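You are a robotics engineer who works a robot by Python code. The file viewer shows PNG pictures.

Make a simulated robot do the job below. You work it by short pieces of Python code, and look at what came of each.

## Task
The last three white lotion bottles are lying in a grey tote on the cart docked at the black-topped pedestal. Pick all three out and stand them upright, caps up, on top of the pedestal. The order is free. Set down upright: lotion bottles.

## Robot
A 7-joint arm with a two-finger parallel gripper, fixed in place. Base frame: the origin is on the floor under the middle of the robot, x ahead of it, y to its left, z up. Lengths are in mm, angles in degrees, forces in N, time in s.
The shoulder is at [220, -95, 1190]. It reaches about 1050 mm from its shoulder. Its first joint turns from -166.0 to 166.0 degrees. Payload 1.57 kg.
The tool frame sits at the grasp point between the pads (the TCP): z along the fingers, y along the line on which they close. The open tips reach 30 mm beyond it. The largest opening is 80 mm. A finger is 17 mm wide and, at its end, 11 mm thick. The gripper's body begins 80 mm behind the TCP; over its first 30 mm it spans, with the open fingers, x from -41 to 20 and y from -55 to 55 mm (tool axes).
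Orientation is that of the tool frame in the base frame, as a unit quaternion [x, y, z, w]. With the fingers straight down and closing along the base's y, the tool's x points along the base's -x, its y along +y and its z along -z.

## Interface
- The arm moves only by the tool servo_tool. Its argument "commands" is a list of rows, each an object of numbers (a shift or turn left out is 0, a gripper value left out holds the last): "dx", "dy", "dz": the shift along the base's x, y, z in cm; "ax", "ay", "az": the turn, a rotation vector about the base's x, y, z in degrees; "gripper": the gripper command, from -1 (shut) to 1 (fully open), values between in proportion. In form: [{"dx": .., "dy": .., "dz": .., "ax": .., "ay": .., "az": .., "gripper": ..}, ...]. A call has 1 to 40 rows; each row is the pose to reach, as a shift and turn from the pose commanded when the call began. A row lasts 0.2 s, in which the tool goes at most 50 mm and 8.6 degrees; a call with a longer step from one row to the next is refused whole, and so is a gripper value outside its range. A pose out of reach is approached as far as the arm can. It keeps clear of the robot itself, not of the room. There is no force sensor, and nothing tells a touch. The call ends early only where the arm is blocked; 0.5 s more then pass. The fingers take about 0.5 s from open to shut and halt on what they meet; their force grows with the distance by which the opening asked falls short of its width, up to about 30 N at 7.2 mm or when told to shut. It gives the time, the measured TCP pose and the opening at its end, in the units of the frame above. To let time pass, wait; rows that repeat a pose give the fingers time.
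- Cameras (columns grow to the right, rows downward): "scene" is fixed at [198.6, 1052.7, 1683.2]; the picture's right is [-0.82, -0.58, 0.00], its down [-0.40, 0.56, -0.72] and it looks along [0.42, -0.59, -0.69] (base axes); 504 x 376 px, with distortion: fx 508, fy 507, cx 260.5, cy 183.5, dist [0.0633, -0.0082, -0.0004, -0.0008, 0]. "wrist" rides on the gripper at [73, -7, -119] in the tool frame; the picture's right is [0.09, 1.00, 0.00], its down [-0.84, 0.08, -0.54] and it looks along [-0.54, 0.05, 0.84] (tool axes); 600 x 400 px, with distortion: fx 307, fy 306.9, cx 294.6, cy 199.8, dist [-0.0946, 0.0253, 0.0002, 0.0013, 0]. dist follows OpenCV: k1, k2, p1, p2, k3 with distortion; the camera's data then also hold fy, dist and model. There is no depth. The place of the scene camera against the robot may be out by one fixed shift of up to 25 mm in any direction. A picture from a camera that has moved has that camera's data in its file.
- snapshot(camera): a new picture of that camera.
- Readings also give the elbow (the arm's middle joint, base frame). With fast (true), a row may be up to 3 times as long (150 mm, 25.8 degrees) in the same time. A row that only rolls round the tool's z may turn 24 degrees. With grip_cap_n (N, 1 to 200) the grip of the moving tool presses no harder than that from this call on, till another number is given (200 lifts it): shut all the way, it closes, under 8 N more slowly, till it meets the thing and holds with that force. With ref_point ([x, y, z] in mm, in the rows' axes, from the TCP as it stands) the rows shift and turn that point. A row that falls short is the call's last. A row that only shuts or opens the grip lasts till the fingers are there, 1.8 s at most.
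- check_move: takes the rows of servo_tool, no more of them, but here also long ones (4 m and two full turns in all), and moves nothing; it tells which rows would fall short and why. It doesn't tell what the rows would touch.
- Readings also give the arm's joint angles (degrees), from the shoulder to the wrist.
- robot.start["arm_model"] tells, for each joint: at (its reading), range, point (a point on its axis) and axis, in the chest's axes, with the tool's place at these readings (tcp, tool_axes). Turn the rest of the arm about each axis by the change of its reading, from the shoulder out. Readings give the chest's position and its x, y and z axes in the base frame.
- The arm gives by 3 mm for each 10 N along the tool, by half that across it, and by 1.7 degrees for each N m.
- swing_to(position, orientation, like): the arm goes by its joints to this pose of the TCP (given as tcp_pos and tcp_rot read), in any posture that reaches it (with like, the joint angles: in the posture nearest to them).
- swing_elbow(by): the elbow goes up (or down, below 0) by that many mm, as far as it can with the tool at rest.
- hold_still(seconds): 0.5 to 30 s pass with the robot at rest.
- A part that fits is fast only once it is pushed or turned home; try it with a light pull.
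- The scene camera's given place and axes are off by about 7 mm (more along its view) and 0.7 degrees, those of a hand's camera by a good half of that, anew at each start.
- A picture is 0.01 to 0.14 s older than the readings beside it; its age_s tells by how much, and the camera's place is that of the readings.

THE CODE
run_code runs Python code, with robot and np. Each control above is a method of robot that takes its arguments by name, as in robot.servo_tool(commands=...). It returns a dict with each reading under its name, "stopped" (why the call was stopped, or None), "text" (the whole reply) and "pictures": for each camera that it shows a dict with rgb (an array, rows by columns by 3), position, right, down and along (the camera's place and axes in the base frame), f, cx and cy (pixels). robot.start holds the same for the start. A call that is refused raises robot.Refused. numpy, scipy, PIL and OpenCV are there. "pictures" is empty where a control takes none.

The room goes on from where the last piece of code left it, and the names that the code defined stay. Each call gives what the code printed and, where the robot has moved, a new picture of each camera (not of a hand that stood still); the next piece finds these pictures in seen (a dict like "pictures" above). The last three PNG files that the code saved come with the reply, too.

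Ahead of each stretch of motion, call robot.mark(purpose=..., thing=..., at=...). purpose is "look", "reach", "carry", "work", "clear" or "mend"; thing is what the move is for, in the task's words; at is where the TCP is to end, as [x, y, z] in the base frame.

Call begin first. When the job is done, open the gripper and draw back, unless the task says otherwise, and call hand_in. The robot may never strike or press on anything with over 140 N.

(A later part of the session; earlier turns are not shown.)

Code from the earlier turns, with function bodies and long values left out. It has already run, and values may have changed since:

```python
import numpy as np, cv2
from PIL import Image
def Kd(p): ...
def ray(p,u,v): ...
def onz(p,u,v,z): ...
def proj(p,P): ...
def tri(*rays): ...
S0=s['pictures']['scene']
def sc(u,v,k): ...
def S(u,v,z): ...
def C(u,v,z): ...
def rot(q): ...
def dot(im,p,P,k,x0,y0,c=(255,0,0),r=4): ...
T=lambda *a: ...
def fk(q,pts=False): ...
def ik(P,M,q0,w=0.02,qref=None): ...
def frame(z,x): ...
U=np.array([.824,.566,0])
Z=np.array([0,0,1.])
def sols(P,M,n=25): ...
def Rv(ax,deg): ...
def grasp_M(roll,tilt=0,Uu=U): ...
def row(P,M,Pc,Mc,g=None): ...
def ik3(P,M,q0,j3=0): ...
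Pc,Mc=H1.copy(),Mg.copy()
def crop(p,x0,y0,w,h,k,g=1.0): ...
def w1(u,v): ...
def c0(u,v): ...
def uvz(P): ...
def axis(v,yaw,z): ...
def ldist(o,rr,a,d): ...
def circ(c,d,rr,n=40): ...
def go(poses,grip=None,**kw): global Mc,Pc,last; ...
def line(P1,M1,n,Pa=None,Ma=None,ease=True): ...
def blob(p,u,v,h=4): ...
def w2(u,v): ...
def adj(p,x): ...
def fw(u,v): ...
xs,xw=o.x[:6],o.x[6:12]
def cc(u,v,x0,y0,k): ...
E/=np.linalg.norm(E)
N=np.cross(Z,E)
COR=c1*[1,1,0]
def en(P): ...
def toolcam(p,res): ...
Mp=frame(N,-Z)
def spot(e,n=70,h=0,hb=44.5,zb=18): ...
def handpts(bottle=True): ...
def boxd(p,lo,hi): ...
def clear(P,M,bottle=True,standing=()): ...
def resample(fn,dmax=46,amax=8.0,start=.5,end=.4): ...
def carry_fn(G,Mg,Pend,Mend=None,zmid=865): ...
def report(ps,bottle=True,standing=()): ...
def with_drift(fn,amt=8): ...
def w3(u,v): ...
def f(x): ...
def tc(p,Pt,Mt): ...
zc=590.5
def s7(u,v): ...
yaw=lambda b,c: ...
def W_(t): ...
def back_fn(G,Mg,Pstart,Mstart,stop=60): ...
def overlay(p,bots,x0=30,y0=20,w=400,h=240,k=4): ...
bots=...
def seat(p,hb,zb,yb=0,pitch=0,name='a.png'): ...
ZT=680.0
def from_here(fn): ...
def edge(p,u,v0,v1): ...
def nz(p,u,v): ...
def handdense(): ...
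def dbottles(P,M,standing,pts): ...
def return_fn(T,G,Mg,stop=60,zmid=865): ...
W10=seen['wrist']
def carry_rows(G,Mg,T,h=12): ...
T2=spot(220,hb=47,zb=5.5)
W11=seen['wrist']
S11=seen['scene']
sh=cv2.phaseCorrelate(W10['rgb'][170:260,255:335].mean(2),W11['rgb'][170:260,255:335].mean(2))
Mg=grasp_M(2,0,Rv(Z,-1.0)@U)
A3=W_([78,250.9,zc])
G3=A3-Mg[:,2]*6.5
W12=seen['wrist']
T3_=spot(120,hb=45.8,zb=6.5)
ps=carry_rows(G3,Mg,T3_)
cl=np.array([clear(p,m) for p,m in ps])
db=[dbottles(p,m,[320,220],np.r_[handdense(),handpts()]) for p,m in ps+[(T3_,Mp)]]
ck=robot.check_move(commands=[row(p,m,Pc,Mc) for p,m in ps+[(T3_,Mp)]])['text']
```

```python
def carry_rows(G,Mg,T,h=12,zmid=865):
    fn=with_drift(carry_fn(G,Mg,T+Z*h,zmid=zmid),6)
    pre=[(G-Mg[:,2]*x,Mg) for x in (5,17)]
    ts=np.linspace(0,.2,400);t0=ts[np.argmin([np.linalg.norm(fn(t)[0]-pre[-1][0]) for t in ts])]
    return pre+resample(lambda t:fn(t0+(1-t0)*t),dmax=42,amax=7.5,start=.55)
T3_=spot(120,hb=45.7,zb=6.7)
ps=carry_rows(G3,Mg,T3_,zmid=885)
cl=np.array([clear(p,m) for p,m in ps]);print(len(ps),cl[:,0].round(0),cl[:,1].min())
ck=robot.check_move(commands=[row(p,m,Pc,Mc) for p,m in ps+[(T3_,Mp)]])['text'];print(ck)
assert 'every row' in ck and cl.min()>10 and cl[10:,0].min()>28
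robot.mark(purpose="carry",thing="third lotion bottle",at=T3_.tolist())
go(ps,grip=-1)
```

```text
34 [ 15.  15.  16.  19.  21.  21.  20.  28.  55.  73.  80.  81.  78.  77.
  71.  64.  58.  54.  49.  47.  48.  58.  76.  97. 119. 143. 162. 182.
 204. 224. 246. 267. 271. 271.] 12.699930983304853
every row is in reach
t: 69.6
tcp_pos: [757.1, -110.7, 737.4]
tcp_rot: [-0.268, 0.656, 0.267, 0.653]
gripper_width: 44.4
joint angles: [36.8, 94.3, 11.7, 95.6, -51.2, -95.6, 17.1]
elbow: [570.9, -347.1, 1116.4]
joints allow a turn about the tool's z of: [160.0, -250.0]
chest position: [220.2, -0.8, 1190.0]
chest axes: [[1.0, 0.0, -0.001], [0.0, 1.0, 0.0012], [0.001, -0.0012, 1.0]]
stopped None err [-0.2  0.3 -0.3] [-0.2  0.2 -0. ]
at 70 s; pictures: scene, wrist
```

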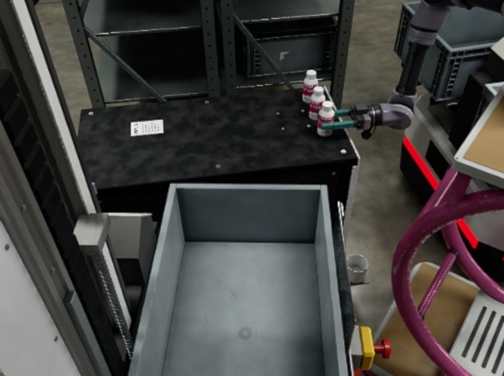

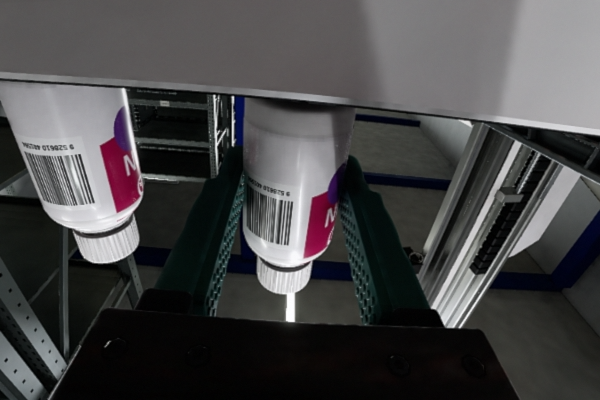

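```python
W13=seen['wrist']
sh=cv2.phaseCorrelate(W12['rgb'][170:260,255:335].mean(2),W13['rgb'][170:260,255:335].mean(2));print(sh)
assert np.hypot(*sh[0])<1.5
go([(T3_+Z*h,Mp) for h in (5.5,1.5,0)],grip=-1)
END=T3_-N*95+Z*110
robot.mark(purpose="clear",thing="third lotion bottle",at=END.tolist())
go([(T3_,Mp)],grip=1)
go([(T3_-N*a+Z*b,Mp) for a,b in ((18,6),(50,28),(76,62),(90,94),(95,110))],grip=1)
```

```text
((0.12064225425709907, 0.11053829616906086), 0.7968952605069014)
t: 70.4
tcp_pos: [758.4, -111.1, 726.7]
tcp_rot: [-0.268, 0.655, 0.268, 0.654]
gripper_width: 44.4
joint angles: [36.7, 95.8, 11.6, 93.7, -51.5, -95.6, 17.6]
elbow: [567.0, -345.1, 1106.2]
joints allow a turn about the tool's z of: [160.0, -250.0]
chest position: [220.2, -0.8, 1190.0]
chest axes: [[1.0, 0.0, -0.001], [0.0, 1.0, 0.0012], [0.001, -0.0012, 1.0]]
stopped None err [ 1.1 -0.1  1. ] [-0.   0.1  0. ]
t: 71.1
tcp_pos: [758.6, -111.1, 726.3]
tcp_rot: [-0.268, 0.656, 0.269, 0.653]
gripper_width: 80.1
joint angles: [36.7, 95.9, 11.7, 93.6, -51.5, -95.6, 17.7]
elbow: [567.0, -345.1, 1106.2]
joints allow a turn about the tool's z of: [160.0, -250.0]
chest position: [220.2, -0.8, 1190.0]
chest axes: [[1.0, 0.0, -0.001], [0.0, 1.0, 0.0012], [0.001, -0.0012, 1.0]]
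stopped None err [ 1.3 -0.1  0.6] [-0.   0.3  0.1]
t: 72.5
tcp_pos: [689.5, -175.9, 835.6]
tcp_rot: [-0.268, 0.657, 0.268, 0.652]
gripper_width: 80.1
joint angles: [45.0, 80.8, 7.0, 112.3, -55.8, -100.4, 17.7]
elbow: [532.2, -399.1, 1220.6]
joints allow a turn about the tool's z of: [160.0, -240.0]
chest position: [220.1, -1.0, 1190.0]
chest axes: [[1.0, 0.0, -0.001], [0.0, 1.0, 0.0014], [0.001, -0.0014, 1.0]]
stopped None err [-0.   1.6 -0.1] [-0.2  0.4  0. ]
at 73 s; pictures: scene, wrist
```

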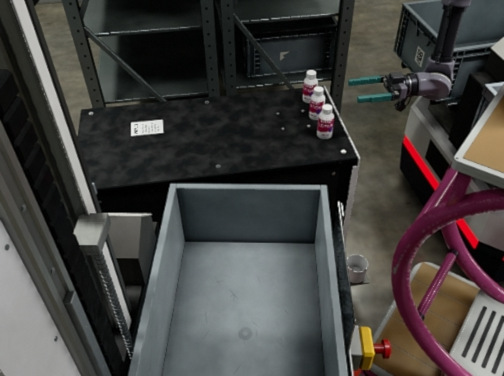

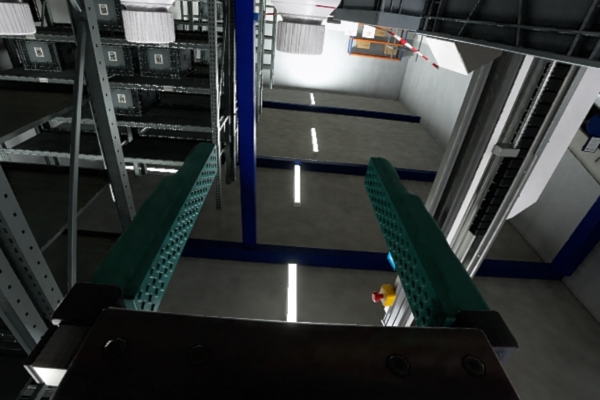

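```python
SF=seen['scene'];im=crop(SF,270,55,110,115,9,.7)
for e in (320,220,120):
    for h,rr in ((0,23),(107,16)): dot(im,adj(SF,xs),circ(COR+E*e+N*70+Z*(ZT+h),Z,rr,24),9,270,55,(0,255,0),2)
Image.fromarray(im).save('a.png')
Image.fromarray(np.clip(np.abs(SF['rgb'].astype(int)-S0['rgb'])*3,0,255).astype(np.uint8)).resize((1008,752)).save('b.png')
```

```text
at 73 s; pictures: a.png, b.png
```

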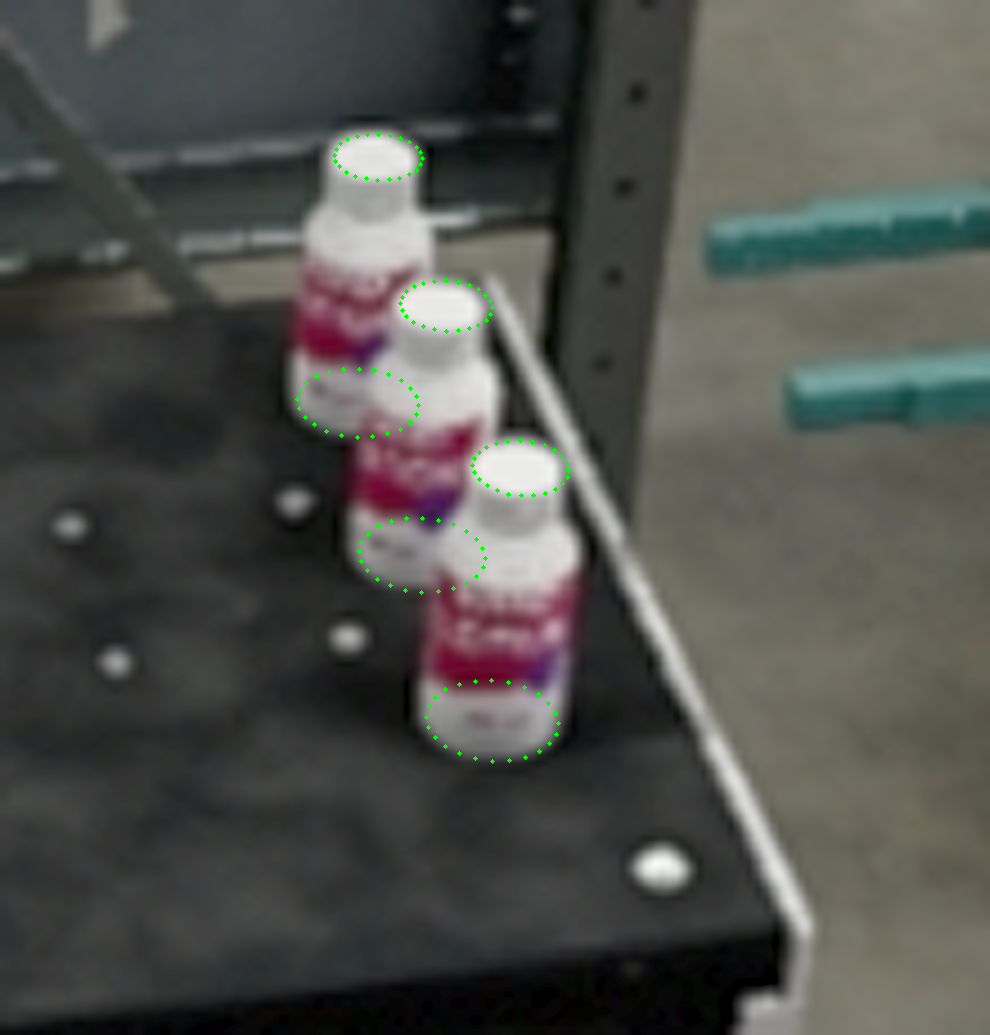

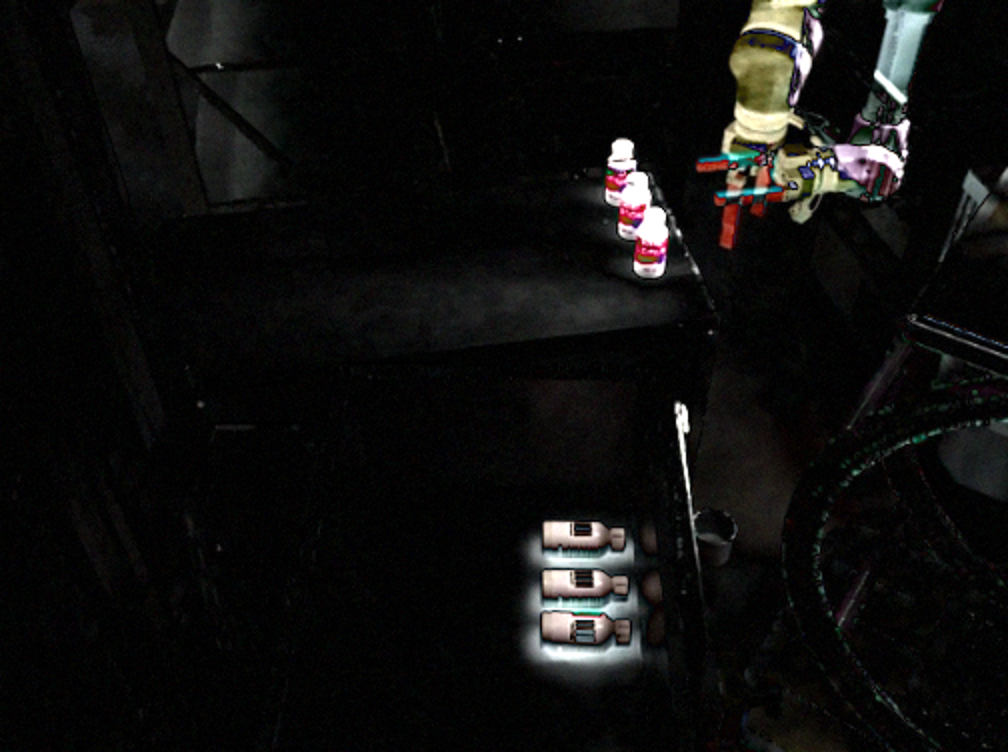

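Request:
hand_in()

```text
Handed in.
```

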